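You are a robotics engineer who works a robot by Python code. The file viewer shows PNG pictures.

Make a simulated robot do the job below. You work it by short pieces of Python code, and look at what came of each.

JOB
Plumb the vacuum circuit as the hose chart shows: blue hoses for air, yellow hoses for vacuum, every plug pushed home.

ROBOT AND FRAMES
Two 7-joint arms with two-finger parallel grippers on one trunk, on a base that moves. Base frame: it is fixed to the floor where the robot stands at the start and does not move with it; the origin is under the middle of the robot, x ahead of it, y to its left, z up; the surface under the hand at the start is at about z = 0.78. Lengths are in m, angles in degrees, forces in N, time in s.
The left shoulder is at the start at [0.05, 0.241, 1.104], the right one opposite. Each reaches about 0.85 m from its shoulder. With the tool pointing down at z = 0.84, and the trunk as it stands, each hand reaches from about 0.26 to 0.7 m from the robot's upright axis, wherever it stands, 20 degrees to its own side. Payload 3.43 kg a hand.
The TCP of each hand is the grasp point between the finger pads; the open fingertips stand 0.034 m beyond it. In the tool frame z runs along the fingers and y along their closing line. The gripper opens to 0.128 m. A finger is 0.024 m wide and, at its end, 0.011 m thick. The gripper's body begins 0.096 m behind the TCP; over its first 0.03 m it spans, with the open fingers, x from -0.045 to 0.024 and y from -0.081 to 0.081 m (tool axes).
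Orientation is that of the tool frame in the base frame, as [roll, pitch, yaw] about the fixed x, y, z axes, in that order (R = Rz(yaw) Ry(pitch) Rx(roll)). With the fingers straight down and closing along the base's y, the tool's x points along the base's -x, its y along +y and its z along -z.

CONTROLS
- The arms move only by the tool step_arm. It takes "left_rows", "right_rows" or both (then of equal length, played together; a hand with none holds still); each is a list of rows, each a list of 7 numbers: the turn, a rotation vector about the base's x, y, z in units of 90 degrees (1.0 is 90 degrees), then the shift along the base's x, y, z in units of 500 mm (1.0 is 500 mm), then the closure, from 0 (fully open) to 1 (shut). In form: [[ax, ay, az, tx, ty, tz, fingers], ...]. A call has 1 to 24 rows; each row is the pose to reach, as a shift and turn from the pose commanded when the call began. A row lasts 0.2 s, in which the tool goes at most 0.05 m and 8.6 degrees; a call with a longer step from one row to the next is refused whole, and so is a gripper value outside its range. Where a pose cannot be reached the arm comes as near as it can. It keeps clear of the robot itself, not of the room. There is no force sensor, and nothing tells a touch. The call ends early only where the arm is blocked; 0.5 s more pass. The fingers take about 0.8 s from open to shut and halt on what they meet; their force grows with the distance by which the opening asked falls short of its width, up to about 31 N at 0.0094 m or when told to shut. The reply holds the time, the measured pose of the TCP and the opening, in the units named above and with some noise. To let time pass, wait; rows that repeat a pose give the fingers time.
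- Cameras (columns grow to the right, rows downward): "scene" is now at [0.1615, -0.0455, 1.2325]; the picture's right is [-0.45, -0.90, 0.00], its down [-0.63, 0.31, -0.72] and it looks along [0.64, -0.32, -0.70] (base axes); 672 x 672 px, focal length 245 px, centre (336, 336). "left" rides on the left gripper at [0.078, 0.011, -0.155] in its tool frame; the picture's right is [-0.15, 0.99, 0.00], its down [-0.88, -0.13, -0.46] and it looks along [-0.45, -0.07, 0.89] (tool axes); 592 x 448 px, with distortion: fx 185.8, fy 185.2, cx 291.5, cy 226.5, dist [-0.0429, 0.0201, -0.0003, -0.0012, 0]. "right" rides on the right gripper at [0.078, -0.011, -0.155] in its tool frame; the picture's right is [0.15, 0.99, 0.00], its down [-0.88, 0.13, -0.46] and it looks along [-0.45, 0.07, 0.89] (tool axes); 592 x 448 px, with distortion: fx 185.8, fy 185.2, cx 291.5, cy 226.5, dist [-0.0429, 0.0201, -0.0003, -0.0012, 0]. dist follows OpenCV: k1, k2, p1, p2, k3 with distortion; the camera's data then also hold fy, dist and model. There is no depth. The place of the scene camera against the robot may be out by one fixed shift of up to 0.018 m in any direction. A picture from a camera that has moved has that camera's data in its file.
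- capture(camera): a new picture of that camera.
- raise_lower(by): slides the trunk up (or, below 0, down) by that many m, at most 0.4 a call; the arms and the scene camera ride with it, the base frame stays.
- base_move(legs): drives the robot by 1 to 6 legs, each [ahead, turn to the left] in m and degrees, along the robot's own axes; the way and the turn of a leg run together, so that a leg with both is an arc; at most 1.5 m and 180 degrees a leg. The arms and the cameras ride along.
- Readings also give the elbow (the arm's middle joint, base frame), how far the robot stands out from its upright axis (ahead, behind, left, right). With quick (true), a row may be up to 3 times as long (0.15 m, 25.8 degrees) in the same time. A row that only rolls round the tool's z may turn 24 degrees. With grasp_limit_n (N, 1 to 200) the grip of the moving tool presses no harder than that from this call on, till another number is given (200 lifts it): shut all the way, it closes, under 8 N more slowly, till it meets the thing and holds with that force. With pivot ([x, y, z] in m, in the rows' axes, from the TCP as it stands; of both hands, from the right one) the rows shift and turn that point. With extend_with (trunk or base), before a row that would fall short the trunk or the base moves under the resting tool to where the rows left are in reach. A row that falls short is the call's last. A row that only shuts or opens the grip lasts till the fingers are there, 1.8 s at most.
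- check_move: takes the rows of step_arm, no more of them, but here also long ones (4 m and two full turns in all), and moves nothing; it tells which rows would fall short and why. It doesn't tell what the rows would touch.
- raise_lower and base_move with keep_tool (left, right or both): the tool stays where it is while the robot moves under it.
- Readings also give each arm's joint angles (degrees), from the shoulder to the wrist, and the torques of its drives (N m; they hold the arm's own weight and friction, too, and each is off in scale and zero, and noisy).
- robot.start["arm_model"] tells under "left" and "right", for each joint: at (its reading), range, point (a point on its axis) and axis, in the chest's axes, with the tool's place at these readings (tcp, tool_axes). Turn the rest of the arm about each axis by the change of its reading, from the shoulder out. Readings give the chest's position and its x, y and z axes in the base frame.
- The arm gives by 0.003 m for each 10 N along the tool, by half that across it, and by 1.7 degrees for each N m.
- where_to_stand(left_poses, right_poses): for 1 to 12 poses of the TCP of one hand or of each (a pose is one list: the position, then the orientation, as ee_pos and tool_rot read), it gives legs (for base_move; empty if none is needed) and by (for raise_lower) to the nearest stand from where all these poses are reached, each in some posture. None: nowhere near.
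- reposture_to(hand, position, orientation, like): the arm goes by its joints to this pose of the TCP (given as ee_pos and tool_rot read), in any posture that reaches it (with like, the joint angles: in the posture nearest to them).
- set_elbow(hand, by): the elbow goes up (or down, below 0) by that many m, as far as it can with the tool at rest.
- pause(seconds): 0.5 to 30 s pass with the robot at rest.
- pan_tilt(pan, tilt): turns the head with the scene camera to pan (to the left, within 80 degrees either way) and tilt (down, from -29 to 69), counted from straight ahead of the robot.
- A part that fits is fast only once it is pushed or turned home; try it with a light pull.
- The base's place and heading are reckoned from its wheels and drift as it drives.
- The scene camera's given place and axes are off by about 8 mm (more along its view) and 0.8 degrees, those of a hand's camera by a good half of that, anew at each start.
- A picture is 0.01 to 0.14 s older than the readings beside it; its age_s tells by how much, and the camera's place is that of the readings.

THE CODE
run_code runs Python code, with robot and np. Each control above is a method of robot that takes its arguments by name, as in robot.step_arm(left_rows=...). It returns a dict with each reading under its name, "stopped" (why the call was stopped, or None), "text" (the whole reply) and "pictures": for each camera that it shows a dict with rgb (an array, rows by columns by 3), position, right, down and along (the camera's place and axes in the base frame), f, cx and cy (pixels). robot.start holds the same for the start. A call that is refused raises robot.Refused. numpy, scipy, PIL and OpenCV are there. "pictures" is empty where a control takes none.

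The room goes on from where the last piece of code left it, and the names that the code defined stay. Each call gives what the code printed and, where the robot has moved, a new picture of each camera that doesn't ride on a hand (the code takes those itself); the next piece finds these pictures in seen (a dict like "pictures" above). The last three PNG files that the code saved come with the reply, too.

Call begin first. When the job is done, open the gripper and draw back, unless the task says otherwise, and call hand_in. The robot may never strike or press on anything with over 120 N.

Request:
begin()

```text
The code runs in /workdir/runs/start0.
clock: 0.0
left_ee_pos: [0.372, -0.0022, 1.186]
left_tool_rot: [179.9, 0.1, -180.0]
left_gripper_width: 0.1281
left_joint angles: [125.0, 6.1, -75.3, 72.6, 120.8, -115.2, 78.2]
left_joint torques: [12.26, 1.4, 4.52, -3.27, -0.13, -0.07, 0.01]
left_elbow: [0.3021, 0.2567, 1.287]
right_ee_pos: [0.3885, -0.2994, 1.1699]
right_tool_rot: [180.0, 0.0, 179.9]
right_gripper_width: 0.1279
right_joint angles: [-17.9, 137.1, 44.4, 90.6, -44.1, 103.0, -147.7]
right_joint torques: [8.57, 5.16, 4.57, -3.55, 0.02, 0.01, -0.02]
right_elbow: [0.1391, -0.4415, 1.3279]
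trunk travel left (down, up): [-0.275, 0.126]
robot x, y, heading: [-0.0048, 0.0031, -0.2]
stands out: [0.435, 0.28, 0.321, 0.516]
chest position: [-0.0, 0.0, 1.1035]
chest axes: [[1.0, 0.0, 0.0], [0.0, 1.0, 0.0], [0.0, 0.0, 1.0]]
head pan, tilt: [-26.5, 44.3]
at 0 s; pictures: scene
```

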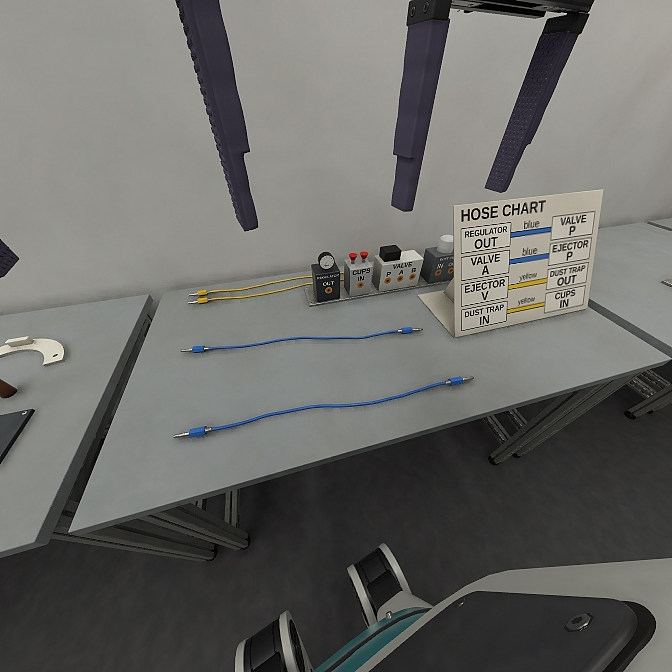

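```python
from PIL import Image
import numpy as np, cv2
print(robot.start.keys())
print(robot.start['arm_model'])
def cap(c):
    r=robot.capture(camera=c)
    return r['pictures'][c]
P={}
for c in ['scene','left','right']:
    P[c]=cap(c)
    print({k:v for k,v in P[c].items() if k!='rgb'})
def save(p,name,s=2,crop=None):
    im=p['rgb'] if isinstance(p,dict) else p
    if crop is not None:
        im=im[crop[1]:crop[3],crop[0]:crop[2]]
    im=cv2.resize(np.ascontiguousarray(im),None,fx=s,fy=s,interpolation=cv2.INTER_CUBIC)
    Image.fromarray(im).save(name)
save(P['left'],'l.png');save(P['right'],'r.png');save(P['scene'],'s.png',3,(160,170,620,460))
```

```text
dict_keys(['stopped', 'text', 'clock', 'left_ee_pos', 'left_tool_rot', 'left_gripper_width', 'left_joint angles', 'left_joint torques', 'left_elbow', 'right_ee_pos', 'right_tool_rot', 'right_gripper_width', 'right_joint angles', 'right_joint torques', 'right_elbow', 'trunk travel left (down, up)', 'robot x, y, heading', 'stands out', 'chest position', 'chest axes', 'head pan, tilt', 'pictures', 'arm_model'])
{'left': {'at': [124.95, 6.05, -75.25, 72.6, 120.82, -115.17, 78.25], 'range': [[-66.0, 170.0], [-23.0, 147.0], [-147.0, 147.0], [2.0, 144.0], [-164.0, 164.0], [-115.0, 115.0], [-172.0, 172.0]], 'point': [[0.05, 0.1767, 0.0], [0.05, 0.2411, 0.0], [0.1258, 0.251, 0.053], [0.3014, 0.2546, 0.182], [0.335, 0.1773, 0.232], [0.3727, -0.0035, 0.3188], [0.3727, -0.0035, 0.2638]], 'axis': [[0.0, -1.0, 0.0], [-0.5729, 0.0, 0.8196], [-0.8151, -0.1054, -0.5697], [0.576, -0.2531, -0.7772], [-0.1844, 0.8861, -0.4252], [-0.979, -0.2037, -0.0001], [0.0, 0.0, 1.0]], 'slides': [False, False, False, False, False, False, False], 'tcp': [0.3727, -0.0035, 0.0828], 'tool_axes': [[-1.0, -0.0001, 0.0], [-0.0001, 1.0, 0.0], [0.0, 0.0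, -1.0]]}, 'right': {'at': [-17.92, 137.11, 44.38, 90.58, -44.13, 103.02, -147.71], 'range': [[-66.0, 170.0], [-23.0, 147.0], [-147.0, 147.0], [2.0, 144.0], [-164.0, 164.0], [-115.0, 115.0], [-172.0, 172.0]], 'point': [[0.05, -0.1768, 0.0], [0.05, -0.2412, 0.0], [0.071, -0.3044, 0.0648], [0.1364, -0.4419, 0.2208], [0.2202, -0.4055, 0.2564], [0.3883, -0.2996, 0.3025], [0.3884, -0.2996, 0.2475]], 'axis': [[0.0, -1.0, 0.0], [-0.9515, 0.0, 0.3077], [0.2254, -0.6806, 0.6971], [-0.5158, 0.5237, 0.678], [0.8242, 0.5193, 0.2258], [-0.533, 0.8461, -0.0003], [0.0007, 0.0001, -1.0]], 'slides': [False, False, False, False, False, False, False], 'tcp': [0.3885, -0.2996, 0.0665], 'tool_axes': [[-1.0, 0.0014, -0.0007], [0.0014, 1.0, 0.0001], [0.0007, 0.0001, -1.0]]}}
{'position': array([ 0.1615, -0.0455,  1.2325]), 'right': array([-0.4456, -0.8952,  0.    ]), 'down': array([-0.6257,  0.3114, -0.7152]), 'along': array([ 0.6403, -0.3187, -0.6989]), 'f': 245.3, 'cx': 336.0, 'cy': 336.0, 'age_s': 0.019}
{'position': array([0.2947, 0.0077, 1.341 ]), 'right': array([ 1.464e-01,  9.892e-01, -2.000e-04]), 'down': array([ 0.8809, -0.1302,  0.455 ]), 'along': array([ 0.4501, -0.0668, -0.8905]), 'f': 185.8, 'cx': 291.5, 'cy': 226.5, 'fy': 185.2, 'dist': array([-0.0429,  0.0201, -0.0003, -0.0012,  0.    ]), 'model': 'radial', 'age_s': 0.031}
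{'position': array([ 0.3102, -0.3106,  1.3249]), 'right': array([-0.1437,  0.9896,  0.0017]), 'down': array([0.8807, 0.127 , 0.4564]), 'along': array([ 0.4514,  0.0671, -0.8898]), 'f': 185.8, 'cx': 291.5, 'cy': 226.5, 'fy': 185.2, 'dist': array([-0.0429,  0.0201, -0.0003, -0.0012,  0.    ]), 'model': 'radial', 'age_s': 0.039}
at 0 s; pictures: l.png, r.png, s.png
```

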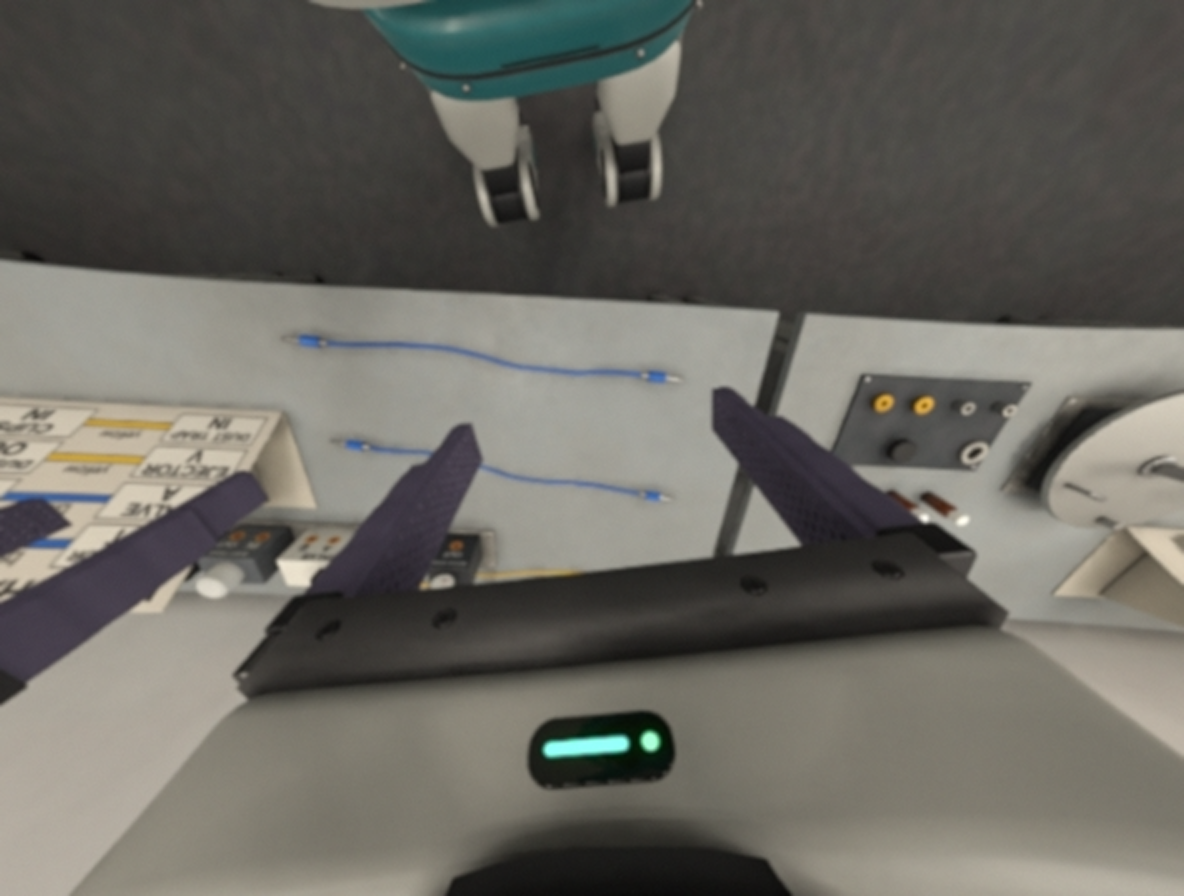

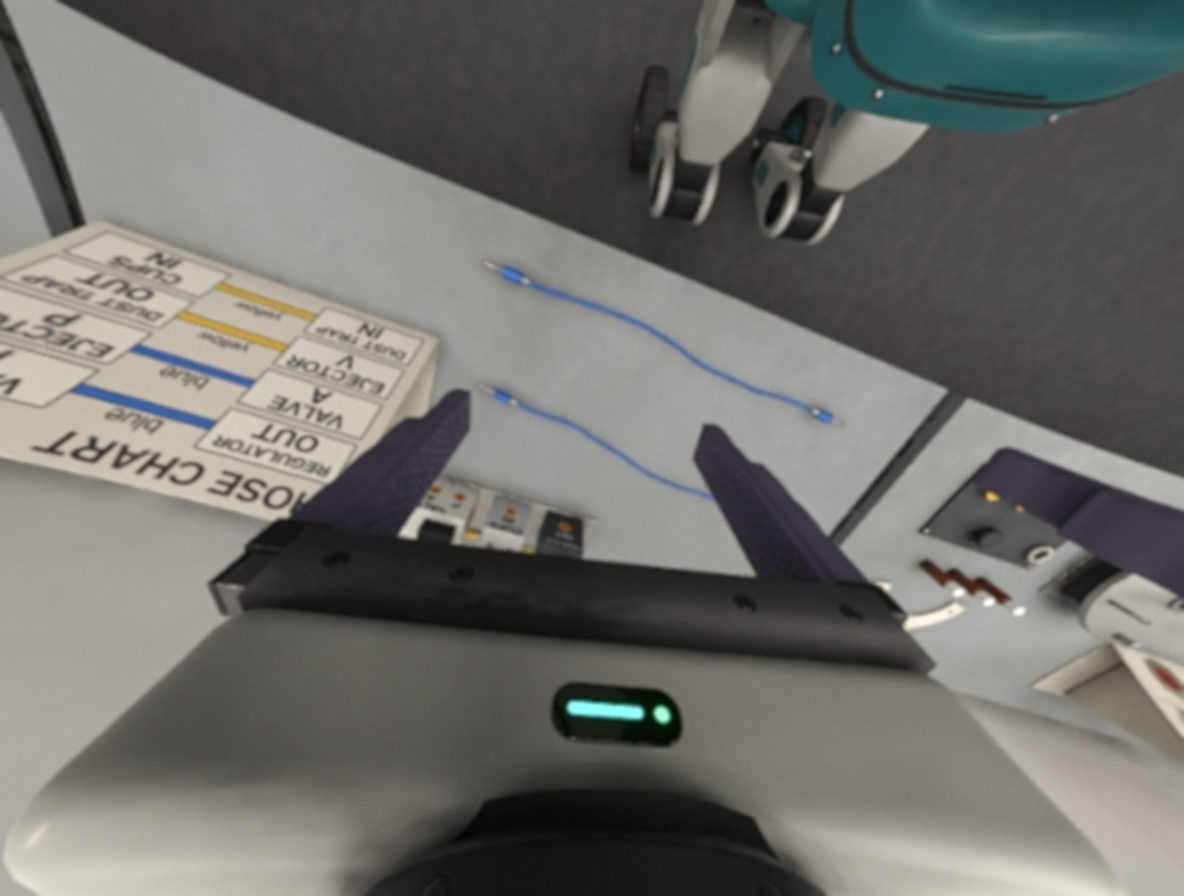

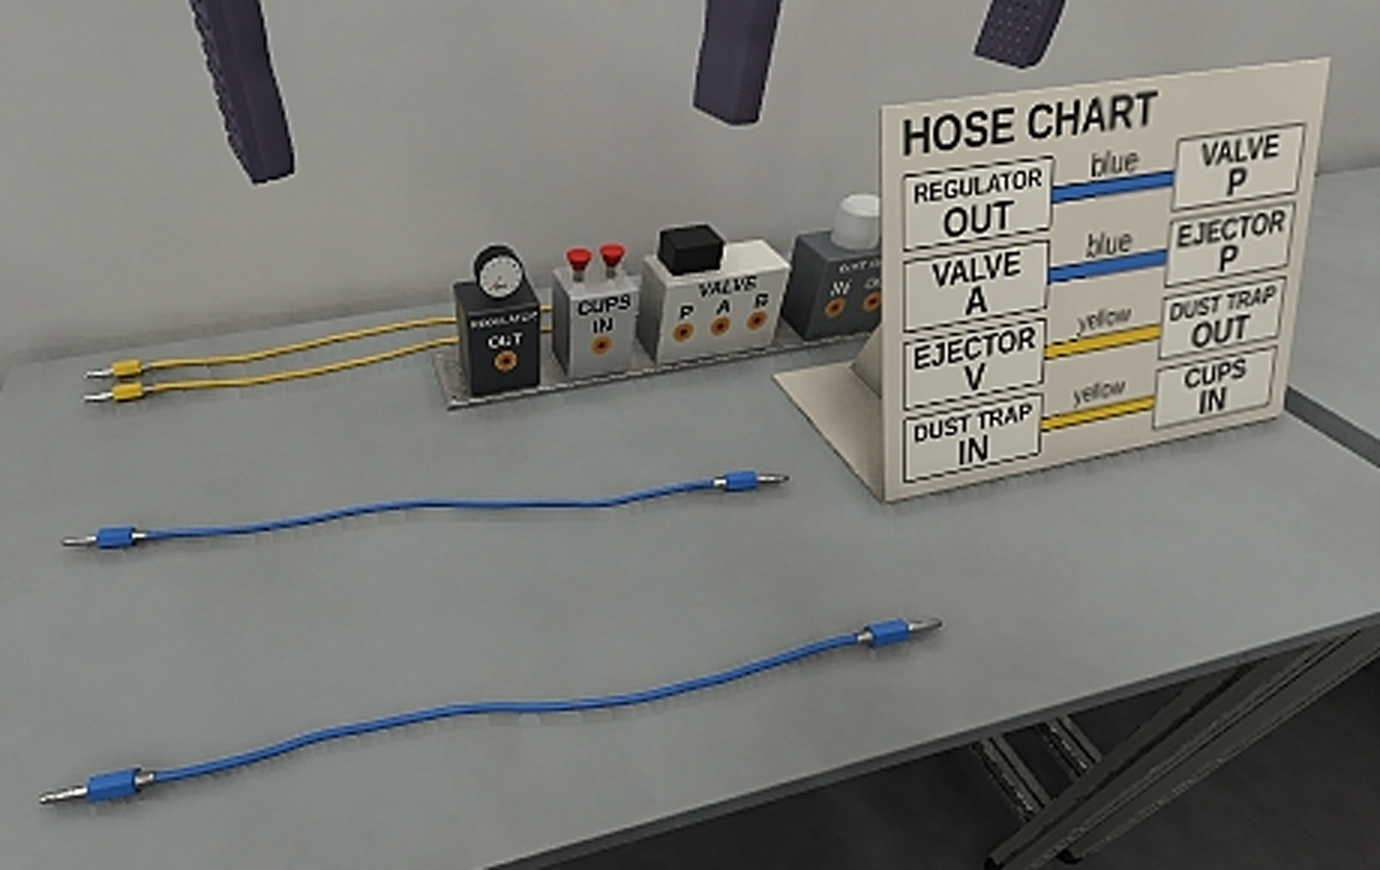

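```python
from scipy.spatial.transform import Rotation as Rot
np.set_printoptions(precision=4,suppress=True,linewidth=160)
def ray(p,u,v):
    if 'dist' in p:
        K=np.array([[p['f'],0,p['cx']],[0,p['fy'],p['cy']],[0,0,1]])
        xy=cv2.undistortPointsIter(np.array([[[u,v]]],float),K,np.array(p['dist']),None,None,(3,100,1e-9))[0,0]
    else:
        xy=[(u-p['cx'])/p['f'],(v-p['cy'])/p['f']]
    d=p['right']*xy[0]+p['down']*xy[1]+p['along']
    return np.array(p['position']),d/np.linalg.norm(d)
def onz(p,u,v,z=0.78):
    o,d=ray(p,u,v); return o+d*(z-o[2])/d[2]
def proj(p,X):
    X=np.atleast_2d(np.array(X,float))-p['position']
    x=X@p['right']/(X@p['along']); y=X@p['down']/(X@p['along'])
    if 'dist' in p:
        k1,k2,p1,p2,k3=p['dist']; r2=x*x+y*y; rad=1+k1*r2+k2*r2*r2+k3*r2**3
        x,y=x*rad+2*p1*x*y+p2*(r2+2*x*x), y*rad+p1*(r2+2*y*y)+2*p2*x*y
    return np.squeeze(np.c_[p['f']*x+p['cx'],p.get('fy',p['f'])*y+p['cy']])
def tri(obs):
    A=np.zeros((3,3));b=np.zeros(3);rs=[]
    for p,u,v in obs:
        o,d=ray(p,u,v);M=np.eye(3)-np.outer(d,d);A+=M;b+=M@o;rs.append((o,M))
    X=np.linalg.solve(A,b)
    return X,[round(float(np.linalg.norm(M@(X-o))),4) for o,M in rs]
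s=P['scene']
for n,(u,v) in dict(b1L=(113,786),b1Ltip=(40,800),b1R=(886,632),b1Rtip=(941,623),b2L=(115,538),b2R=(740,481),y1=(127,368),y2=(127,392),plateFL=(448,408),regFL=(472,397),regFR=(540,387),valveL=(657,360),valveR=(775,342),chartFL=(886,500),chartFR=(1283,418),chartB=(775,376),tableBL=(10,372)).items():
    print(n,onz(s,160+u/3,170+v/3,0.785))
for n,(u,v) in dict(FL=(69,532),FR=(671,360),BL=(163,292)).items(): print(n,onz(s,u,v))
print(tri([(s,160+113/3,170+786/3),(P['left'],657/2,377/2),(P['right'],822/2,414/2)]))
print(tri([(s,160+886/3,170+632/3),(P['left'],310/2,341/2),(P['right'],513/2,275/2)]))
print(tri([(s,160+506/3,170+361/3),(P['left'],456/2,546/2),(P['right'],565/2,527/2)]))
```

```text
b1L [0.4572 0.0953 0.785 ]
b1Ltip [0.4677 0.1361 0.785 ]
b1R [ 0.3286 -0.422   0.785 ]
b1Rtip [ 0.3164 -0.4645  0.785 ]
b2L [0.6809 0.0762 0.785 ]
b2R [ 0.5067 -0.4283  0.785 ]
y1 [0.9381 0.0437 0.785 ]
y2 [0.8924 0.0478 0.785 ]
plateFL [ 0.7216 -0.2354  0.785 ]
regFL [ 0.7277 -0.264   0.785 ]
regFR [ 0.7123 -0.3334  0.785 ]
valveL [ 0.6999 -0.4686  0.785 ]
valveR [ 0.6712 -0.6057  0.785 ]
chartFL [ 0.4308 -0.5265  0.785 ]
chartFR [ 0.3424 -0.9612  0.785 ]
chartB [ 0.6199 -0.5628  0.785 ]
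tableBL [0.9852 0.1549 0.785 ]
FL [0.3843 0.2767 0.78  ]
FR [ 0.1442 -0.9346  0.78  ]
BL [1.0075 0.1581 0.78  ]
(array([0.4643, 0.0985, 0.7765]), [0.0013, 0.0013, 0.0008])
(array([ 0.3293, -0.3997,  0.8005]), [0.0105, 0.0051, 0.0061])
(array([ 0.699 , -0.2839,  0.8367]), [0.0057, 0.0052, 0.0008])
at 0 s; pictures: none, as the robot has not moved
```

```python
def RM(rpy): return Rot.from_euler('xyz',rpy,degrees=True).as_matrix()
def RPY(R): return Rot.from_matrix(R).as_euler('xyz',degrees=True)
rs=[robot.capture(camera='right') for i in range(6)]
for r in rs: print(r['clock'],r['right_ee_pos'],r['right_tool_rot'],r['pictures']['right']['position'],r['pictures']['right']['along'],r['robot x, y, heading'],r['right_joint angles'],r['right_joint torques'])
print(rs[0]['text'])
s=P['scene']
o,d=ray(s,160+880/3,170+107/3); print(o+d*(0.4308-o[0])/d[0], o+d*(-0.5265-o[1])/d[1])
```

```text
Traceback (most recent call last):
  File "code3", line 5, in <module>
    for r in rs: print(r['clock'],r['right_ee_pos'],r['right_tool_rot'],r['pictures']['right']['position'],r['pictures']['right']['along'],r['robot x, y, heading'],r['right_joint angles'],r['right_joint torques'])
                       ~^^^^^^^^^
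KeyError: 'clock'
at 0 s; pictures: none, as the robot has not moved
```

```python
print(rs[0].keys()); print(rs[0]['text'])
for r in rs: print(r['pictures']['right']['position'],r['pictures']['right']['along'])
for i in range(5):
    r=robot.pause(seconds=0.5)
    print(r['clock'],r['right_ee_pos'],r['right_tool_rot'],r['robot x, y, heading'],r['right_joint angles'],r['right_joint torques'],r['chest position'])
s=P['scene']
o,d=ray(s,160+880/3,170+107/3); print(o+d*(0.4308-o[0])/d[0], o+d*(-0.5265-o[1])/d[1])
```

```text
dict_keys(['stopped', 'text', 'taken', 'pictures'])
taken
[ 0.3102 -0.3106  1.3249] [ 0.4514  0.0671 -0.8898]
[ 0.3102 -0.3106  1.3249] [ 0.4514  0.0671 -0.8898]
[ 0.3102 -0.3106  1.3249] [ 0.4514  0.0671 -0.8898]
[ 0.3102 -0.3106  1.3249] [ 0.4514  0.0671 -0.8898]
[ 0.3102 -0.3106  1.3249] [ 0.4514  0.0671 -0.8898]
[ 0.3102 -0.3106  1.3249] [ 0.4514  0.0671 -0.8898]
0.5 [0.3885, -0.2993, 1.1699] [180.0, 0.0, 179.9] [-0.0048, 0.0031, -0.2] [-17.9, 137.1, 44.4, 90.6, -44.1, 103.0, -147.7] [8.4, 5.16, 4.62, -3.97, -0.04, -0.05, -0.03] [-0.0, 0.0, 1.1036]
1.0 [0.3885, -0.2994, 1.1699] [180.0, 0.0, 179.9] [-0.0048, 0.0031, -0.2] [-17.9, 137.1, 44.4, 90.6, -44.1, 103.0, -147.7] [8.6, 5.07, 4.54, -3.65, -0.02, 0.02, -0.05] [-0.0, 0.0, 1.1035]
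1.5 [0.3885, -0.2994, 1.1699] [180.0, 0.0, 179.9] [-0.0048, 0.0031, -0.2] [-17.9, 137.1, 44.4, 90.6, -44.1, 103.0, -147.7] [8.62, 5.31, 4.56, -3.77, -0.02, 0.01, -0.01] [-0.0, 0.0, 1.1035]
2.0 [0.3885, -0.2994, 1.1699] [180.0, 0.0, 179.9] [-0.0048, 0.0031, -0.2] [-17.9, 137.1, 44.4, 90.6, -44.1, 103.0, -147.7] [8.31, 5.51, 4.39, -3.66, -0.01, 0.02, -0.02] [-0.0, 0.0, 1.1035]
2.5 [0.3885, -0.2994, 1.1699] [180.0, 0.0, 179.9] [-0.0048, 0.0031, -0.2] [-17.9, 137.1, 44.4, 90.6, -44.1, 103.0, -147.7] [8.4, 5.49, 4.52, -3.39, -0.02, -0.01, -0.04] [-0.0, 0.0, 1.1035]
[ 0.4308 -0.369   1.1194] [ 0.562  -0.5265  1.0644]
at 3 s; pictures: scene
```

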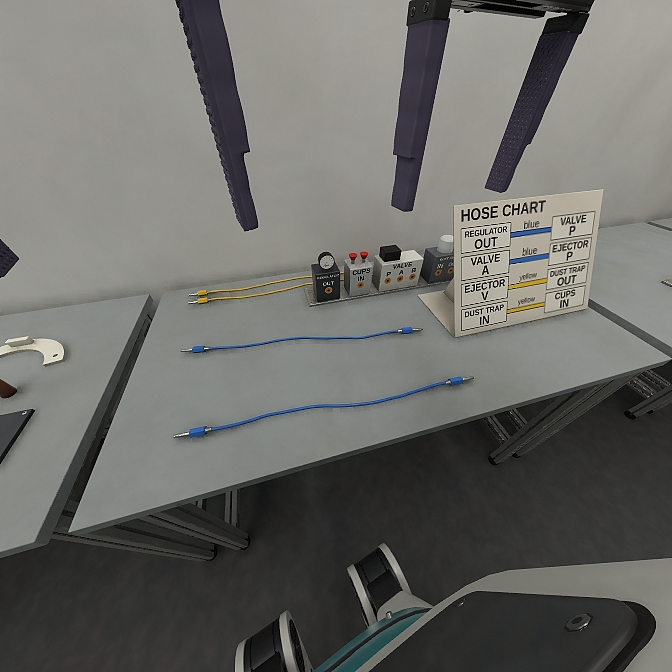

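```python
import time
LAST={'r':r}
CMD={}
GR={'left':0.0,'right':0.0}
def meas(h,r=None):
    r=r or LAST['r']
    return np.array(r[h+'_ee_pos']),RM(r[h+'_tool_rot'])
def sync(r=None):
    if r is not None: LAST['r']=r
    for h in ['left','right']: CMD[h]=meas(h)
sync()
def brief(r,hs=('left','right')):
    if r['stopped']: print('STOPPED:',r['stopped'])
    for h in hs:
        print(h,r[h+'_ee_pos'],r[h+'_tool_rot'],'w',r[h+'_gripper_width'],'q',r[h+'_joint angles'],'elb',r[h+'_elbow'])
def mkrows(h,wps,step=0.03,astep=6.0):
    p0,R0=CMD[h]; rows=[]; p,R=p0,R0
    for (p1,R1,g) in wps:
        p1=np.array(p1,float)
        rv=Rot.from_matrix(R1@R.T).as_rotvec()
        n=max(1,int(np.ceil(max(np.linalg.norm(p1-p)/step,np.degrees(np.linalg.norm(rv))/astep)-1e-6)))
        for i in range(1,n+1):
            rows.append((p+(p1-p)*i/n,Rot.from_rotvec(rv*i/n).as_matrix()@R,g))
        p,R=p1,R1
    return rows
def torows(h,poses):
    p0,R0=CMD[h]
    return [[float(x) for x in list(Rot.from_matrix(R@R0.T).as_rotvec()/(np.pi/2))+list((p-p0)/0.5)+[g]] for p,R,g in poses]
def play(d,quiet=False,**kw):
    n=max(len(v) for v in d.values())
    d={h:v+[v[-1]]*(n-len(v)) for h,v in d.items()}
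    for i in range(0,n,24):
        a={h+'_rows':torows(h,v[i:i+24]) for h,v in d.items()}
        r=robot.step_arm(**a,**kw); LAST['r']=r
        bad=False
        for h,v in d.items():
            p,R,g=v[i:i+24][-1]; CMD[h]=(p,R); GR[h]=g
            pm,Rm=meas(h)
            e=np.linalg.norm(pm-p); ea=np.degrees(Rot.from_matrix(Rm@R.T).magnitude())
            if e>0.004 or ea>2: print('off',h,pm-p,round(ea,2))
        if r['stopped']:
            print('STOPPED',r['stopped']); print(r['text'][:600])
            for h in d: CMD[h]=meas(h)
            break
    if not quiet: brief(r,list(d))
    return r
def move(h,p=None,R=None,g=None,step=0.03,astep=6.0,quiet=False,**kw):
    p=CMD[h][0] if p is None else np.array(p,float); R=CMD[h][1] if R is None else R; g=GR[h] if g is None else g
    return play({h:mkrows(h,[(p,R,g)],step,astep)},quiet=quiet,**kw)
def check(h,wps):
    poses=[(np.array(p,float),R,GR[h]) for p,R in wps]
    r=robot.check_move(**{h+'_rows':torows(h,poses)}); print(r['text']); return r
def TR(yaw=0,tilt=0,roll=0):
    # fingers down, tilted forward by tilt, heading yaw; roll about tool z
    R0=np.diag([-1.,1,-1])
    return Rot.from_euler('z',yaw,degrees=True).as_matrix()@Rot.from_euler('y',-tilt,degrees=True).as_matrix()@R0@Rot.from_euler('z',roll,degrees=True).as_matrix()
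print(TR(0,30))
check('right',[([0.42,-0.35,1.2],TR(-10,5)),([0.62,-0.52,1.2],TR(-20,20))])
```

```text
[[-0.866  0.     0.5  ]
 [ 0.     1.     0.   ]
 [-0.5    0.    -0.866]]
right hand would fall short: row 2 (row 2: joint 2, 7 at its end (1 is at the shoulder); short by 0.061 m and 4.0 degrees; the last pose is in reach with the trunk moved by 0.1 m; with extend_with the robot looks for a place from which the rows are in reach)
at 3 s; pictures: scene
```

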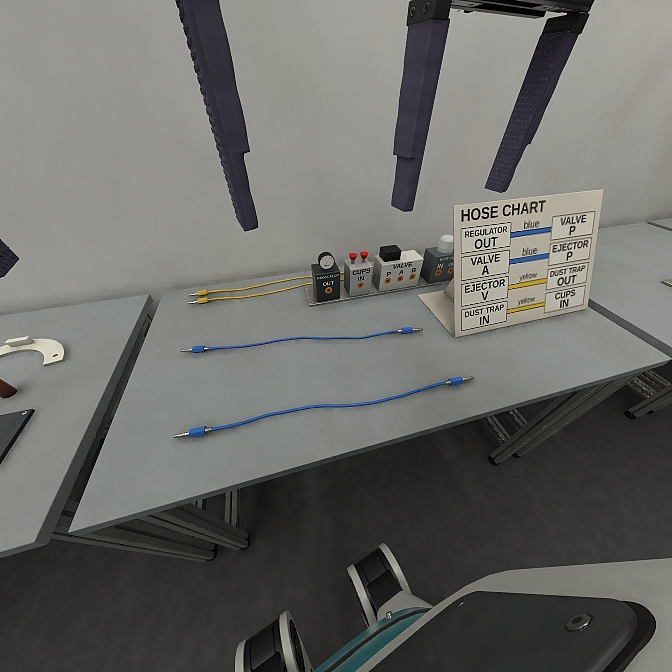

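```python
AM=robot.start['arm_model']
def fk_chest(h,q,full=False):
    m=AM[h]; R=np.eye(3); t=np.zeros(3); pts=[];axs=[]
    for i in range(7):
        a=np.array(m['axis'][i]);a=a/np.linalg.norm(a); c=np.array(m['point'][i])
        pts.append(R@c+t); axs.append(R@a)
        th=np.radians(q[i]-m['at'][i]); K=np.array([[0,-a[2],a[1]],[a[2],0,-a[0]],[-a[1],a[0],0]])
        Ri=np.eye(3)+np.sin(th)*K+(1-np.cos(th))*K@K
        t=t+R@(c-Ri@c); R=R@Ri
    p=R@np.array(m['tcp'])+t; Rt=R@np.array(m['tool_axes']).T
    return (p,Rt,np.array(pts),np.array(axs)) if full else (p,Rt)
def chest(r=None):
    r=r or LAST['r']; return np.array(r['chest position']),np.array(r['chest axes']).T
def ik(h,p,R,q0,ch=None,iters=80):
    cp,cR=ch or chest(); p=cR.T@(np.array(p)-cp); R=cR.T@R
    rg=np.array(AM[h]['range']); mid=rg.mean(1); hw=(rg[:,1]-rg[:,0])/2
    q=np.array(q0,float)
    for it in range(iters):
        pc,Rc,pts,axs=fk_chest(h,q,True)
        e=np.r_[p-pc,0.3*Rot.from_matrix(R@Rc.T).as_rotvec()]
        J=np.r_[np.cross(axs,pc-pts).T,0.3*axs.T]
        Jp=J.T@np.linalg.inv(J@J.T+1e-4*np.eye(6))
        x=(q-mid)/hw
        g=-0.15*np.sign(x)*np.abs(x)**5 if it<iters-10 else 0*x
        dq=Jp@e+(np.eye(7)-Jp@J)@g
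        dq*=min(1,0.3/max(1e-9,np.abs(dq).max()))
        q=np.clip(q+np.degrees(dq),rg[:,0],rg[:,1])
    pc,Rc,pts,axs=fk_chest(h,q,True)
    err=np.linalg.norm(np.r_[p-pc,0.3*Rot.from_matrix(R@Rc.T).as_rotvec()])
    return q,err,np.min(np.minimum(q-rg[:,0],rg[:,1]-q)),cR@pts[3]+cp
def iks(h,p,R,n=14,ch=None,show=True):
    rg=np.array(AM[h]['range']); rng=np.random.default_rng(0); out=[]
    for i in range(n):
        q,err,mg,el=ik(h,p,R,rng.uniform(rg[:,0],rg[:,1])*0.8,ch)
        if err<0.002 and all(np.abs(q-o[0]).max()>25 for o in out): out.append((q,mg,el))
    out.sort(key=lambda o:-o[1])
    if show:
        for q,mg,el in out: print(h,np.round(q),'margin',round(mg),'elbow',el)
    return out
print(fk_chest('right',LAST['r']['right_joint angles']))
t0=time.time()
iks('right',[0.55,-0.3,0.9],TR(-10,35)); iks('left',[0.55,0.1,0.9],TR(-10,35));print(time.time()-t0)
r=robot.raise_lower(by=0.1); sync(r); brief(r)
check('right',[([0.5,-0.45,1.22],TR(-15,15)),([0.62,-0.52,1.2],TR(-20,20))])
```

```text
(array([ 0.3884, -0.2994,  0.0666]), array([[-1.    ,  0.001 ,  0.0011],
       [ 0.001 ,  1.    ,  0.0008],
       [-0.0011,  0.0008, -1.    ]]))
right [  87.   61.  -88.  113. -124.   74. -113.] margin 31 elbow [ 0.2182 -0.5023  1.0954]
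right [-48. 134.  34. 113.  68. -47.  83.] margin 13 elbow [ 0.2265 -0.458   1.2389]
right [ -47.  135.   32.  113. -112.   46.  -96.] margin 12 elbow [ 0.227  -0.4535  1.2452]
right [  33.    4.    4.  113.   -2. -111.    4.] margin 4 elbow [ 0.2345 -0.2641  0.8546]
left [  96.   35.  -99.  109. -121.   70. -108.] margin 35 elbow [0.3135 0.4039 1.1269]
left [  49.   19.  -41.  109.   28. -103.   39.] margin 12 elbow [0.2835 0.3284 0.9181]
2.5746984481811523
left [0.3724, -0.0037, 1.2864] [179.9, 0.1, -180.0] w 0.1281 q [125.1, 6.1, -75.5, 72.7, 121.0, -115.0, 78.2] elb [0.3002, 0.254, 1.3851]
right [0.3894, -0.2996, 1.2691] [180.0, 0.0, 179.9] w 0.1279 q [-17.9, 137.1, 44.3, 90.5, -44.1, 103.0, -147.7] elb [0.1376, -0.4431, 1.4252]
every row is in reach
at 4 s; pictures: scene
```

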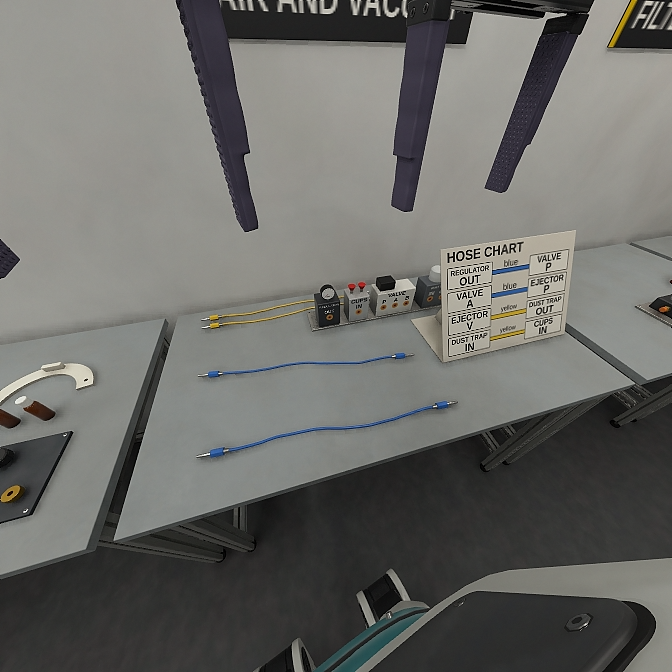

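```python
S1=seen['scene']
move('right',[0.5,-0.42,1.24],TR(-15,25))
V1=cap('right'); save(V1,'a.png')
move('right',[0.64,-0.55,1.2],TR(-20,25))
V2=cap('right'); save(V2,'b.png')
```

```text
right [0.4991, -0.4198, 1.2417] [179.9, 25.0, 164.9] w 0.1279 q [-17.5, 126.7, 35.4, 89.9, -68.8, 80.8, -144.7] elb [0.1246, -0.4812, 1.3846]
off right [-0.007   0.0043  0.0024] 0.2
right [0.633, -0.5457, 1.2024] [179.9, 25.1, 160.1] w 0.1279 q [-60.4, 138.7, 68.7, 31.1, -80.8, 83.4, -173.0] elb [0.2668, -0.4309, 1.3193]
at 8 s; pictures: scene, a.png, b.png
```

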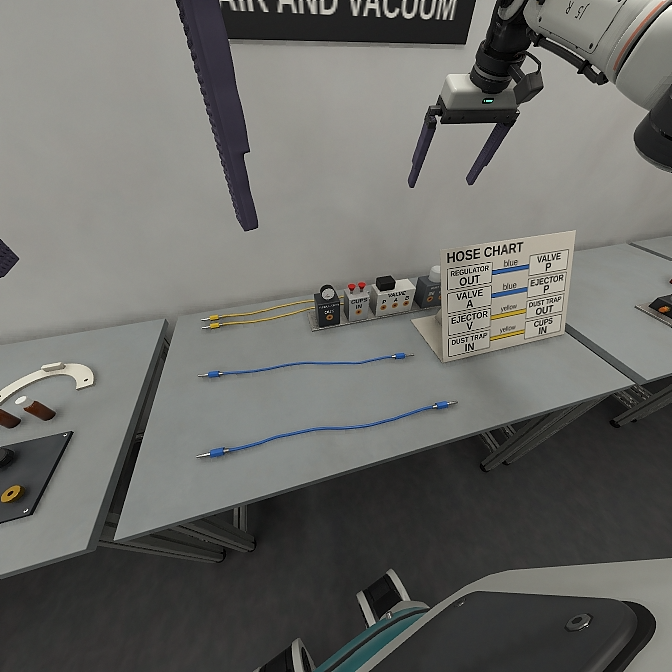

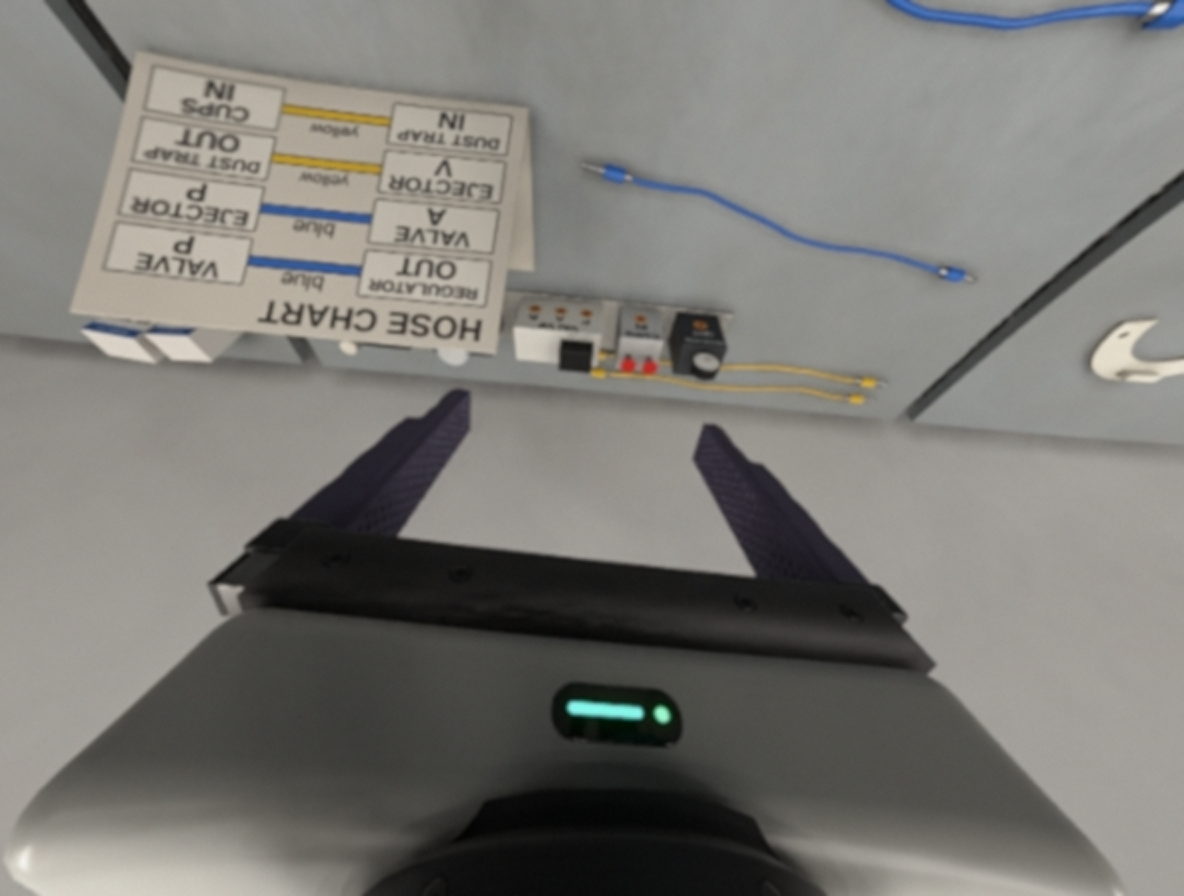

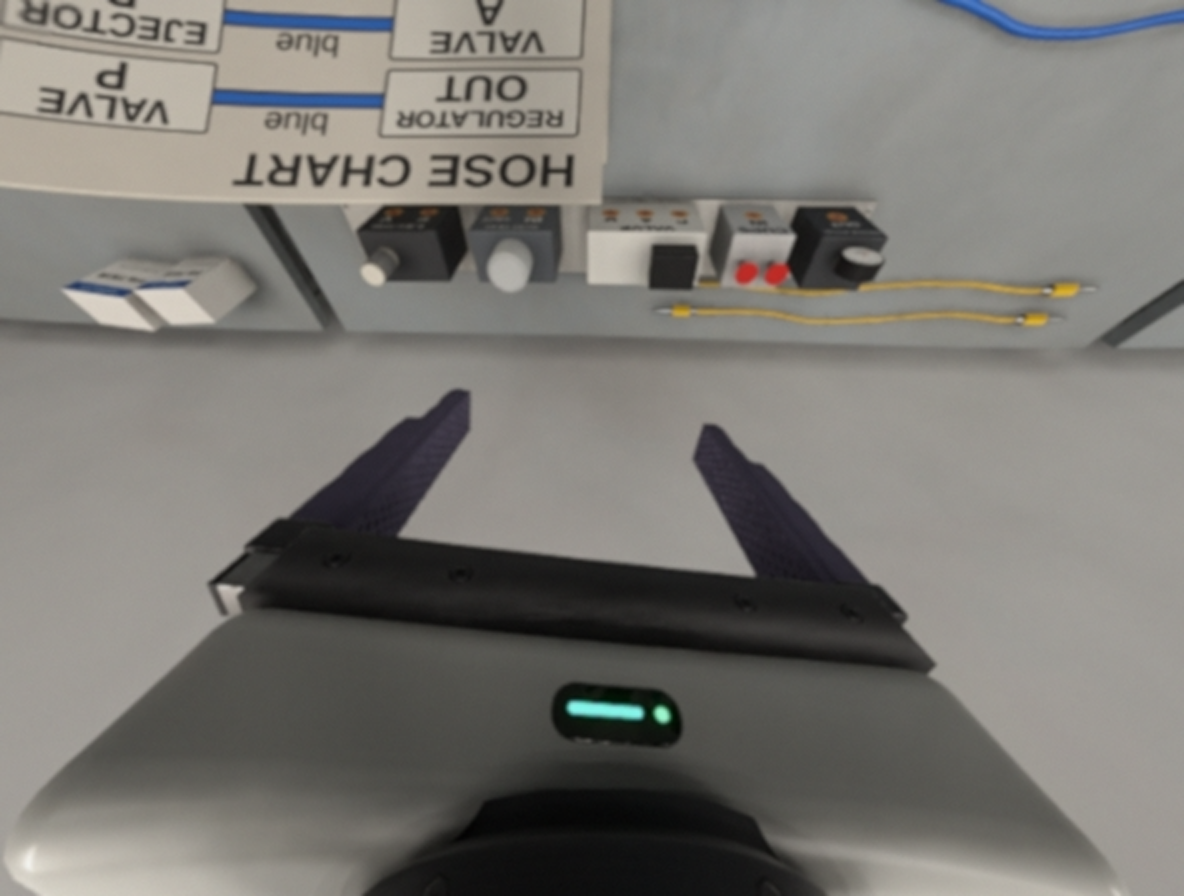

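```python
s0=P['scene']
def T(X,a=-11.2):
    return Rot.from_euler('z',-a,degrees=True).apply(X)
def sc(u,v): return (s0,160+u/3,170+v/3)
def h2(p,u,v): return (p,(u+0.5)/2-0.5,(v+0.5)/2-0.5)
pts={'chartTL':[sc(880,107),h2(V1,497,353),h2(V2,601,204),(S1,441,248)],
'chartTR':[sc(1330,57),h2(V1,71,311),(S1,576,231)],
'chartBL':[sc(886,500),h2(V1,528,108),(S1,444,362),h2(P['right'],439,337),h2(P['left'],281,411)],
'chartBR':[sc(1283,418),h2(V1,137,52),(S1,565,332),h2(P['right'],103,222)],
'chartRear':[sc(775,376),h2(V1,534,270),h2(V2,607,162),(S1,411,320),h2(P['left'],315,506)],
'reg':[sc(506,361),h2(V1,701,325),h2(V2,838,217)],
'cups':[sc(601,345),h2(V1,641,319),h2(V2,754,215)],
'vP':[sc(683,332),h2(V1,586,314),h2(V2,680,214)],
'vA':[sc(720,326),h2(V1,560,311),h2(V2,645,214)],
'vB':[sc(757,320),h2(V1,535,309),h2(V2,610,213)],
'dIN':[sc(835,308),h2(V2,536,212)],
'dOUT':[sc(872,302),h2(V2,499,212)],
'y1L':[sc(127,368),h2(V1,856,399),h2(V2,1035,320)],
'y2L':[sc(127,392),h2(V1,868,383),h2(V2,1066,290)],
'y1R':[h2(V1,599,373),h2(V2,681,311)],
'b2R':[sc(740,481),h2(V1,614,173),h2(P['right'],505,396)],
'b2L':[sc(115,538),h2(V1,955,274)],
}
for k,v in pts.items():
    X,e=tri(v); print(k,X,'table',T(X),e)
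for k,(u,v) in dict(e1=(429,213),e2=(393,213)).items(): print(k,T(onz(*h2(V2,u,v),0.835)))
save(V2,'a.png',5,(150,80,460,180))
```

```text
chartTL [ 0.5688 -0.5295  1.0641] table [ 0.6608 -0.4089  1.0641] [0.0036, 0.0068, 0.0065, 0.0055]
chartTR [ 0.4736 -0.9002  1.0747] table [ 0.6395 -0.7911  1.0747] [0.0062, 0.0145, 0.0084]
chartBL [ 0.4238 -0.4998  0.8026] table [ 0.5129 -0.408   0.8026] [0.0076, 0.0078, 0.0099, 0.007, 0.0078]
chartBR [ 0.3406 -0.8842  0.8201] table [ 0.5058 -0.8012  0.8201] [0.0132, 0.013, 0.0149, 0.0159]
chartRear [ 0.61   -0.5404  0.7965] table [ 0.7033 -0.4117  0.7965] [0.008, 0.0048, 0.0068, 0.007, 0.009]
reg [ 0.7041 -0.2902  0.8351] table [ 0.747  -0.1479  0.8351] [0.0018, 0.002, 0.0019]
cups [ 0.6838 -0.3822  0.8385] table [ 0.745  -0.2421  0.8385] [0.0025, 0.0024, 0.0022]
vP [ 0.6661 -0.4641  0.8411] table [ 0.7436 -0.3259  0.8411] [0.0041, 0.0023, 0.0031]
vA [ 0.6581 -0.5026  0.8416] table [ 0.7432 -0.3652  0.8416] [0.0044, 0.0025, 0.0039]
vB [ 0.6495 -0.5403  0.8433] table [ 0.742  -0.4039  0.8433] [0.0054, 0.0036, 0.0037]
dIN [ 0.6313 -0.6253  0.8448] table [ 0.7407 -0.4908  0.8448] [0.0059, 0.0059]
dOUT [ 0.6228 -0.6671  0.8452] table [ 0.7405 -0.5334  0.8452] [0.0061, 0.0061]
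y1L [0.921  0.041  0.7933] table [0.8955 0.2191 0.7933] [0.0016, 0.0012, 0.0004]
y2L [0.8788 0.0454 0.7929] table [0.8532 0.2153 0.7929] [0.0008, 0.0013, 0.001]
y1R [ 0.823 -0.459  0.789] table [ 0.8964 -0.2905  0.789 ] [0.0003, 0.0003]
b2R [ 0.4962 -0.406   0.8059] table [ 0.5656 -0.3019  0.8059] [0.0072, 0.0059, 0.0078]
b2L [0.68   0.0761 0.7861] table [0.6522 0.2067 0.7861] [0.0003, 0.0003]
e1 [ 0.7492 -0.6156  0.835 ]
e2 [ 0.7491 -0.6594  0.835 ]
at 8 s; pictures: a.png
```

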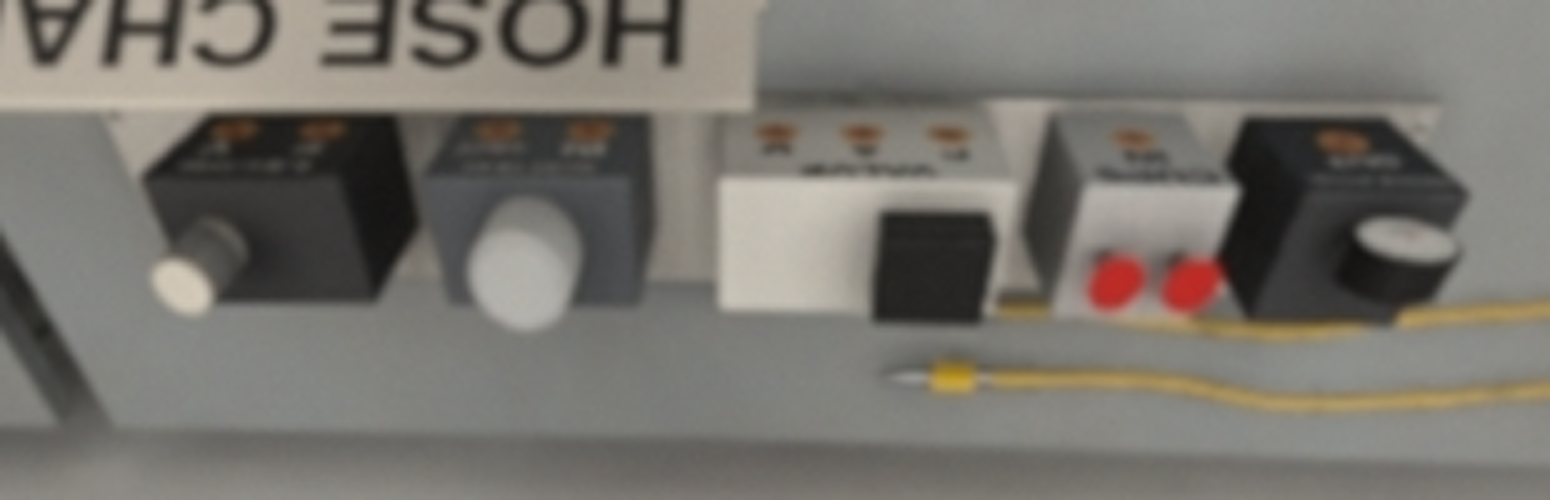

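```python
move('right',[0.45,-0.33,1.22],TR(-10,25))
q,err,mg,el=ik('right',[0.42,-0.28,1.15],TR(-10,15),[87,61,-88,113,56,-74,67]); print(q,err,mg,el)
q2,err,mg,el=ik('left',[0.42,0.2,1.15],TR(-10,15),[96,35,-99,109,59,-70,72]); print(q2,err,mg,el)
def repost(h,p,R,q):
    r=robot.reposture_to(hand=h,position=[float(x) for x in p],orientation=[float(x) for x in RPY(R)],like=[float(x) for x in q]); sync(r); brief(r,[h]); return r
repost('left',[0.42,0.2,1.15],TR(-10,15),q2)
r=robot.pan_tilt(pan=-60,tilt=40); LAST['r']=r
S2=cap('scene'); save(S2,'a.png',2)
```

```text
off right [-0.0063  0.0055  0.0033] 0.49
right [0.4437, -0.3245, 1.2233] [-179.7, 25.4, 170.2] w 0.1279 q [-33.6, 117.7, 68.0, 110.5, -77.8, 94.1, -125.7] elb [0.1441, -0.5061, 1.3331]
[122.4632  61.1251 -93.6436 115.895  101.3986 -99.0063  64.7478] 5.006765809173589e-16 15.993724683040455 [ 0.1911 -0.5027  1.2917]
[120.536   51.6338 -91.3384 115.9274 104.7385 -93.2671  55.2626] 1.297792452330232e-16 21.732940448730147 [0.2289 0.4722 1.3084]
left [0.4195, 0.2004, 1.1501] [179.9, 15.1, 170.0] w 0.1281 q [116.5, 51.9, -86.7, 116.4, 103.0, -95.6, 56.0] elb [0.2358, 0.4733, 1.294]
at 14 s; pictures: scene, a.png
```

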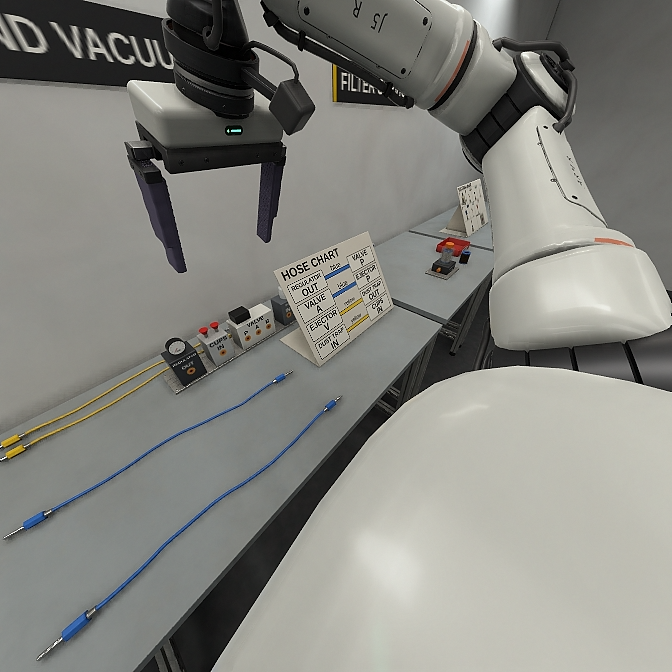

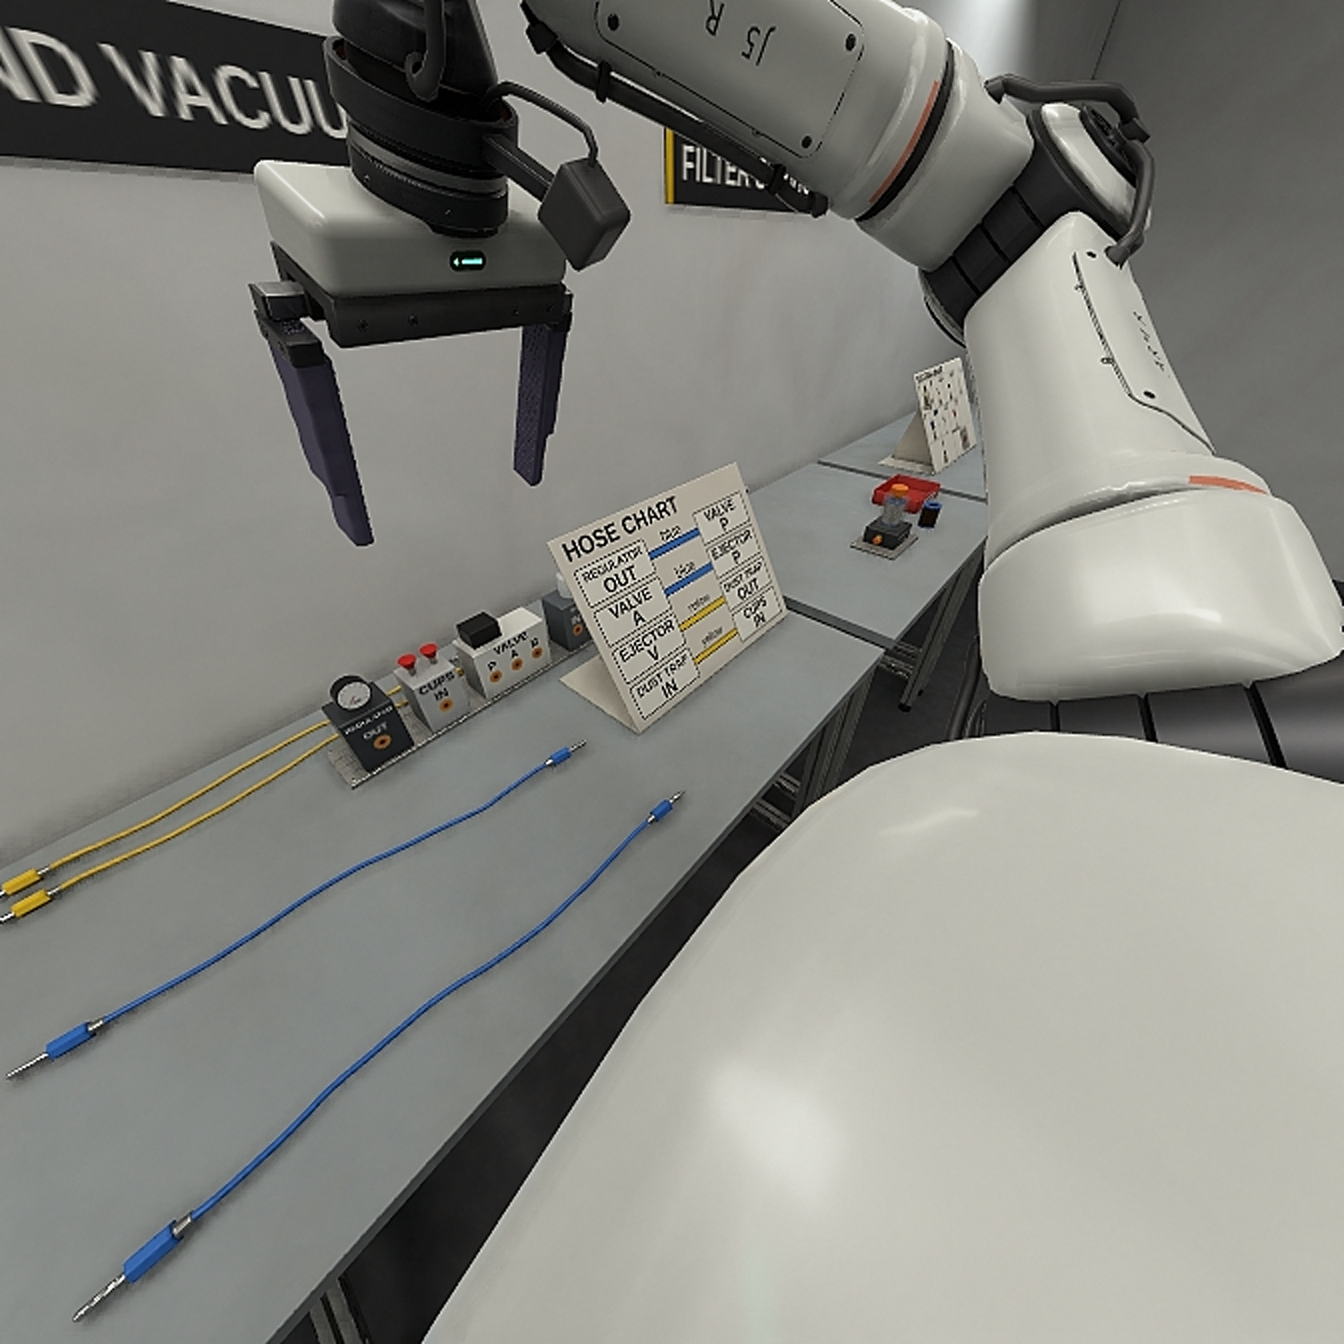

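```python
q,err,mg,el=ik('right',[0.42,-0.28,1.2],TR(-10,20),[87,61,-88,113,56,-74,67]); print(q,err,mg,el)
repost('right',[0.42,-0.28,1.2],TR(-10,20),q)
r=robot.pan_tilt(pan=-15,tilt=50); LAST['r']=r
move('left',[0.40,0.2,1.0],TR(-11,0))
A1=cap('left'); save(A1,'a.png')
move('left',[0.42,0.05,1.0],TR(-11,0))
A2=cap('left'); save(A2,'b.png')
print(LAST['r']['stands out'])
```

```text
[ 129.224    59.6384  -92.7712  114.2185  102.8743 -101.5063   64.55  ] 4.316251030784744e-16 13.493737493122993 [ 0.1849 -0.4987  1.3124]
right [0.4197, -0.2805, 1.2007] [180.0, 20.1, 170.0] w 0.1279 q [124.6, 59.8, -87.2, 114.5, 101.4, -103.9, 65.3] elb [0.1925, -0.4976, 1.3047]
left [0.3998, 0.1993, 0.9996] [-179.7, -0.3, 168.9] w 0.1281 q [101.6, 50.1, -97.6, 116.6, 97.6, -87.7, 54.6] elb [0.2591, 0.4645, 1.2446]
left [0.42, 0.0496, 0.9994] [-179.8, -0.3, 168.9] w 0.1281 q [100.7, 22.2, -96.9, 101.2, 99.5, -85.3, 66.8] elb [0.3414, 0.3425, 1.2541]
[0.468, 0.28, 0.396, 0.561]
at 25 s; pictures: scene, a.png, b.png
```

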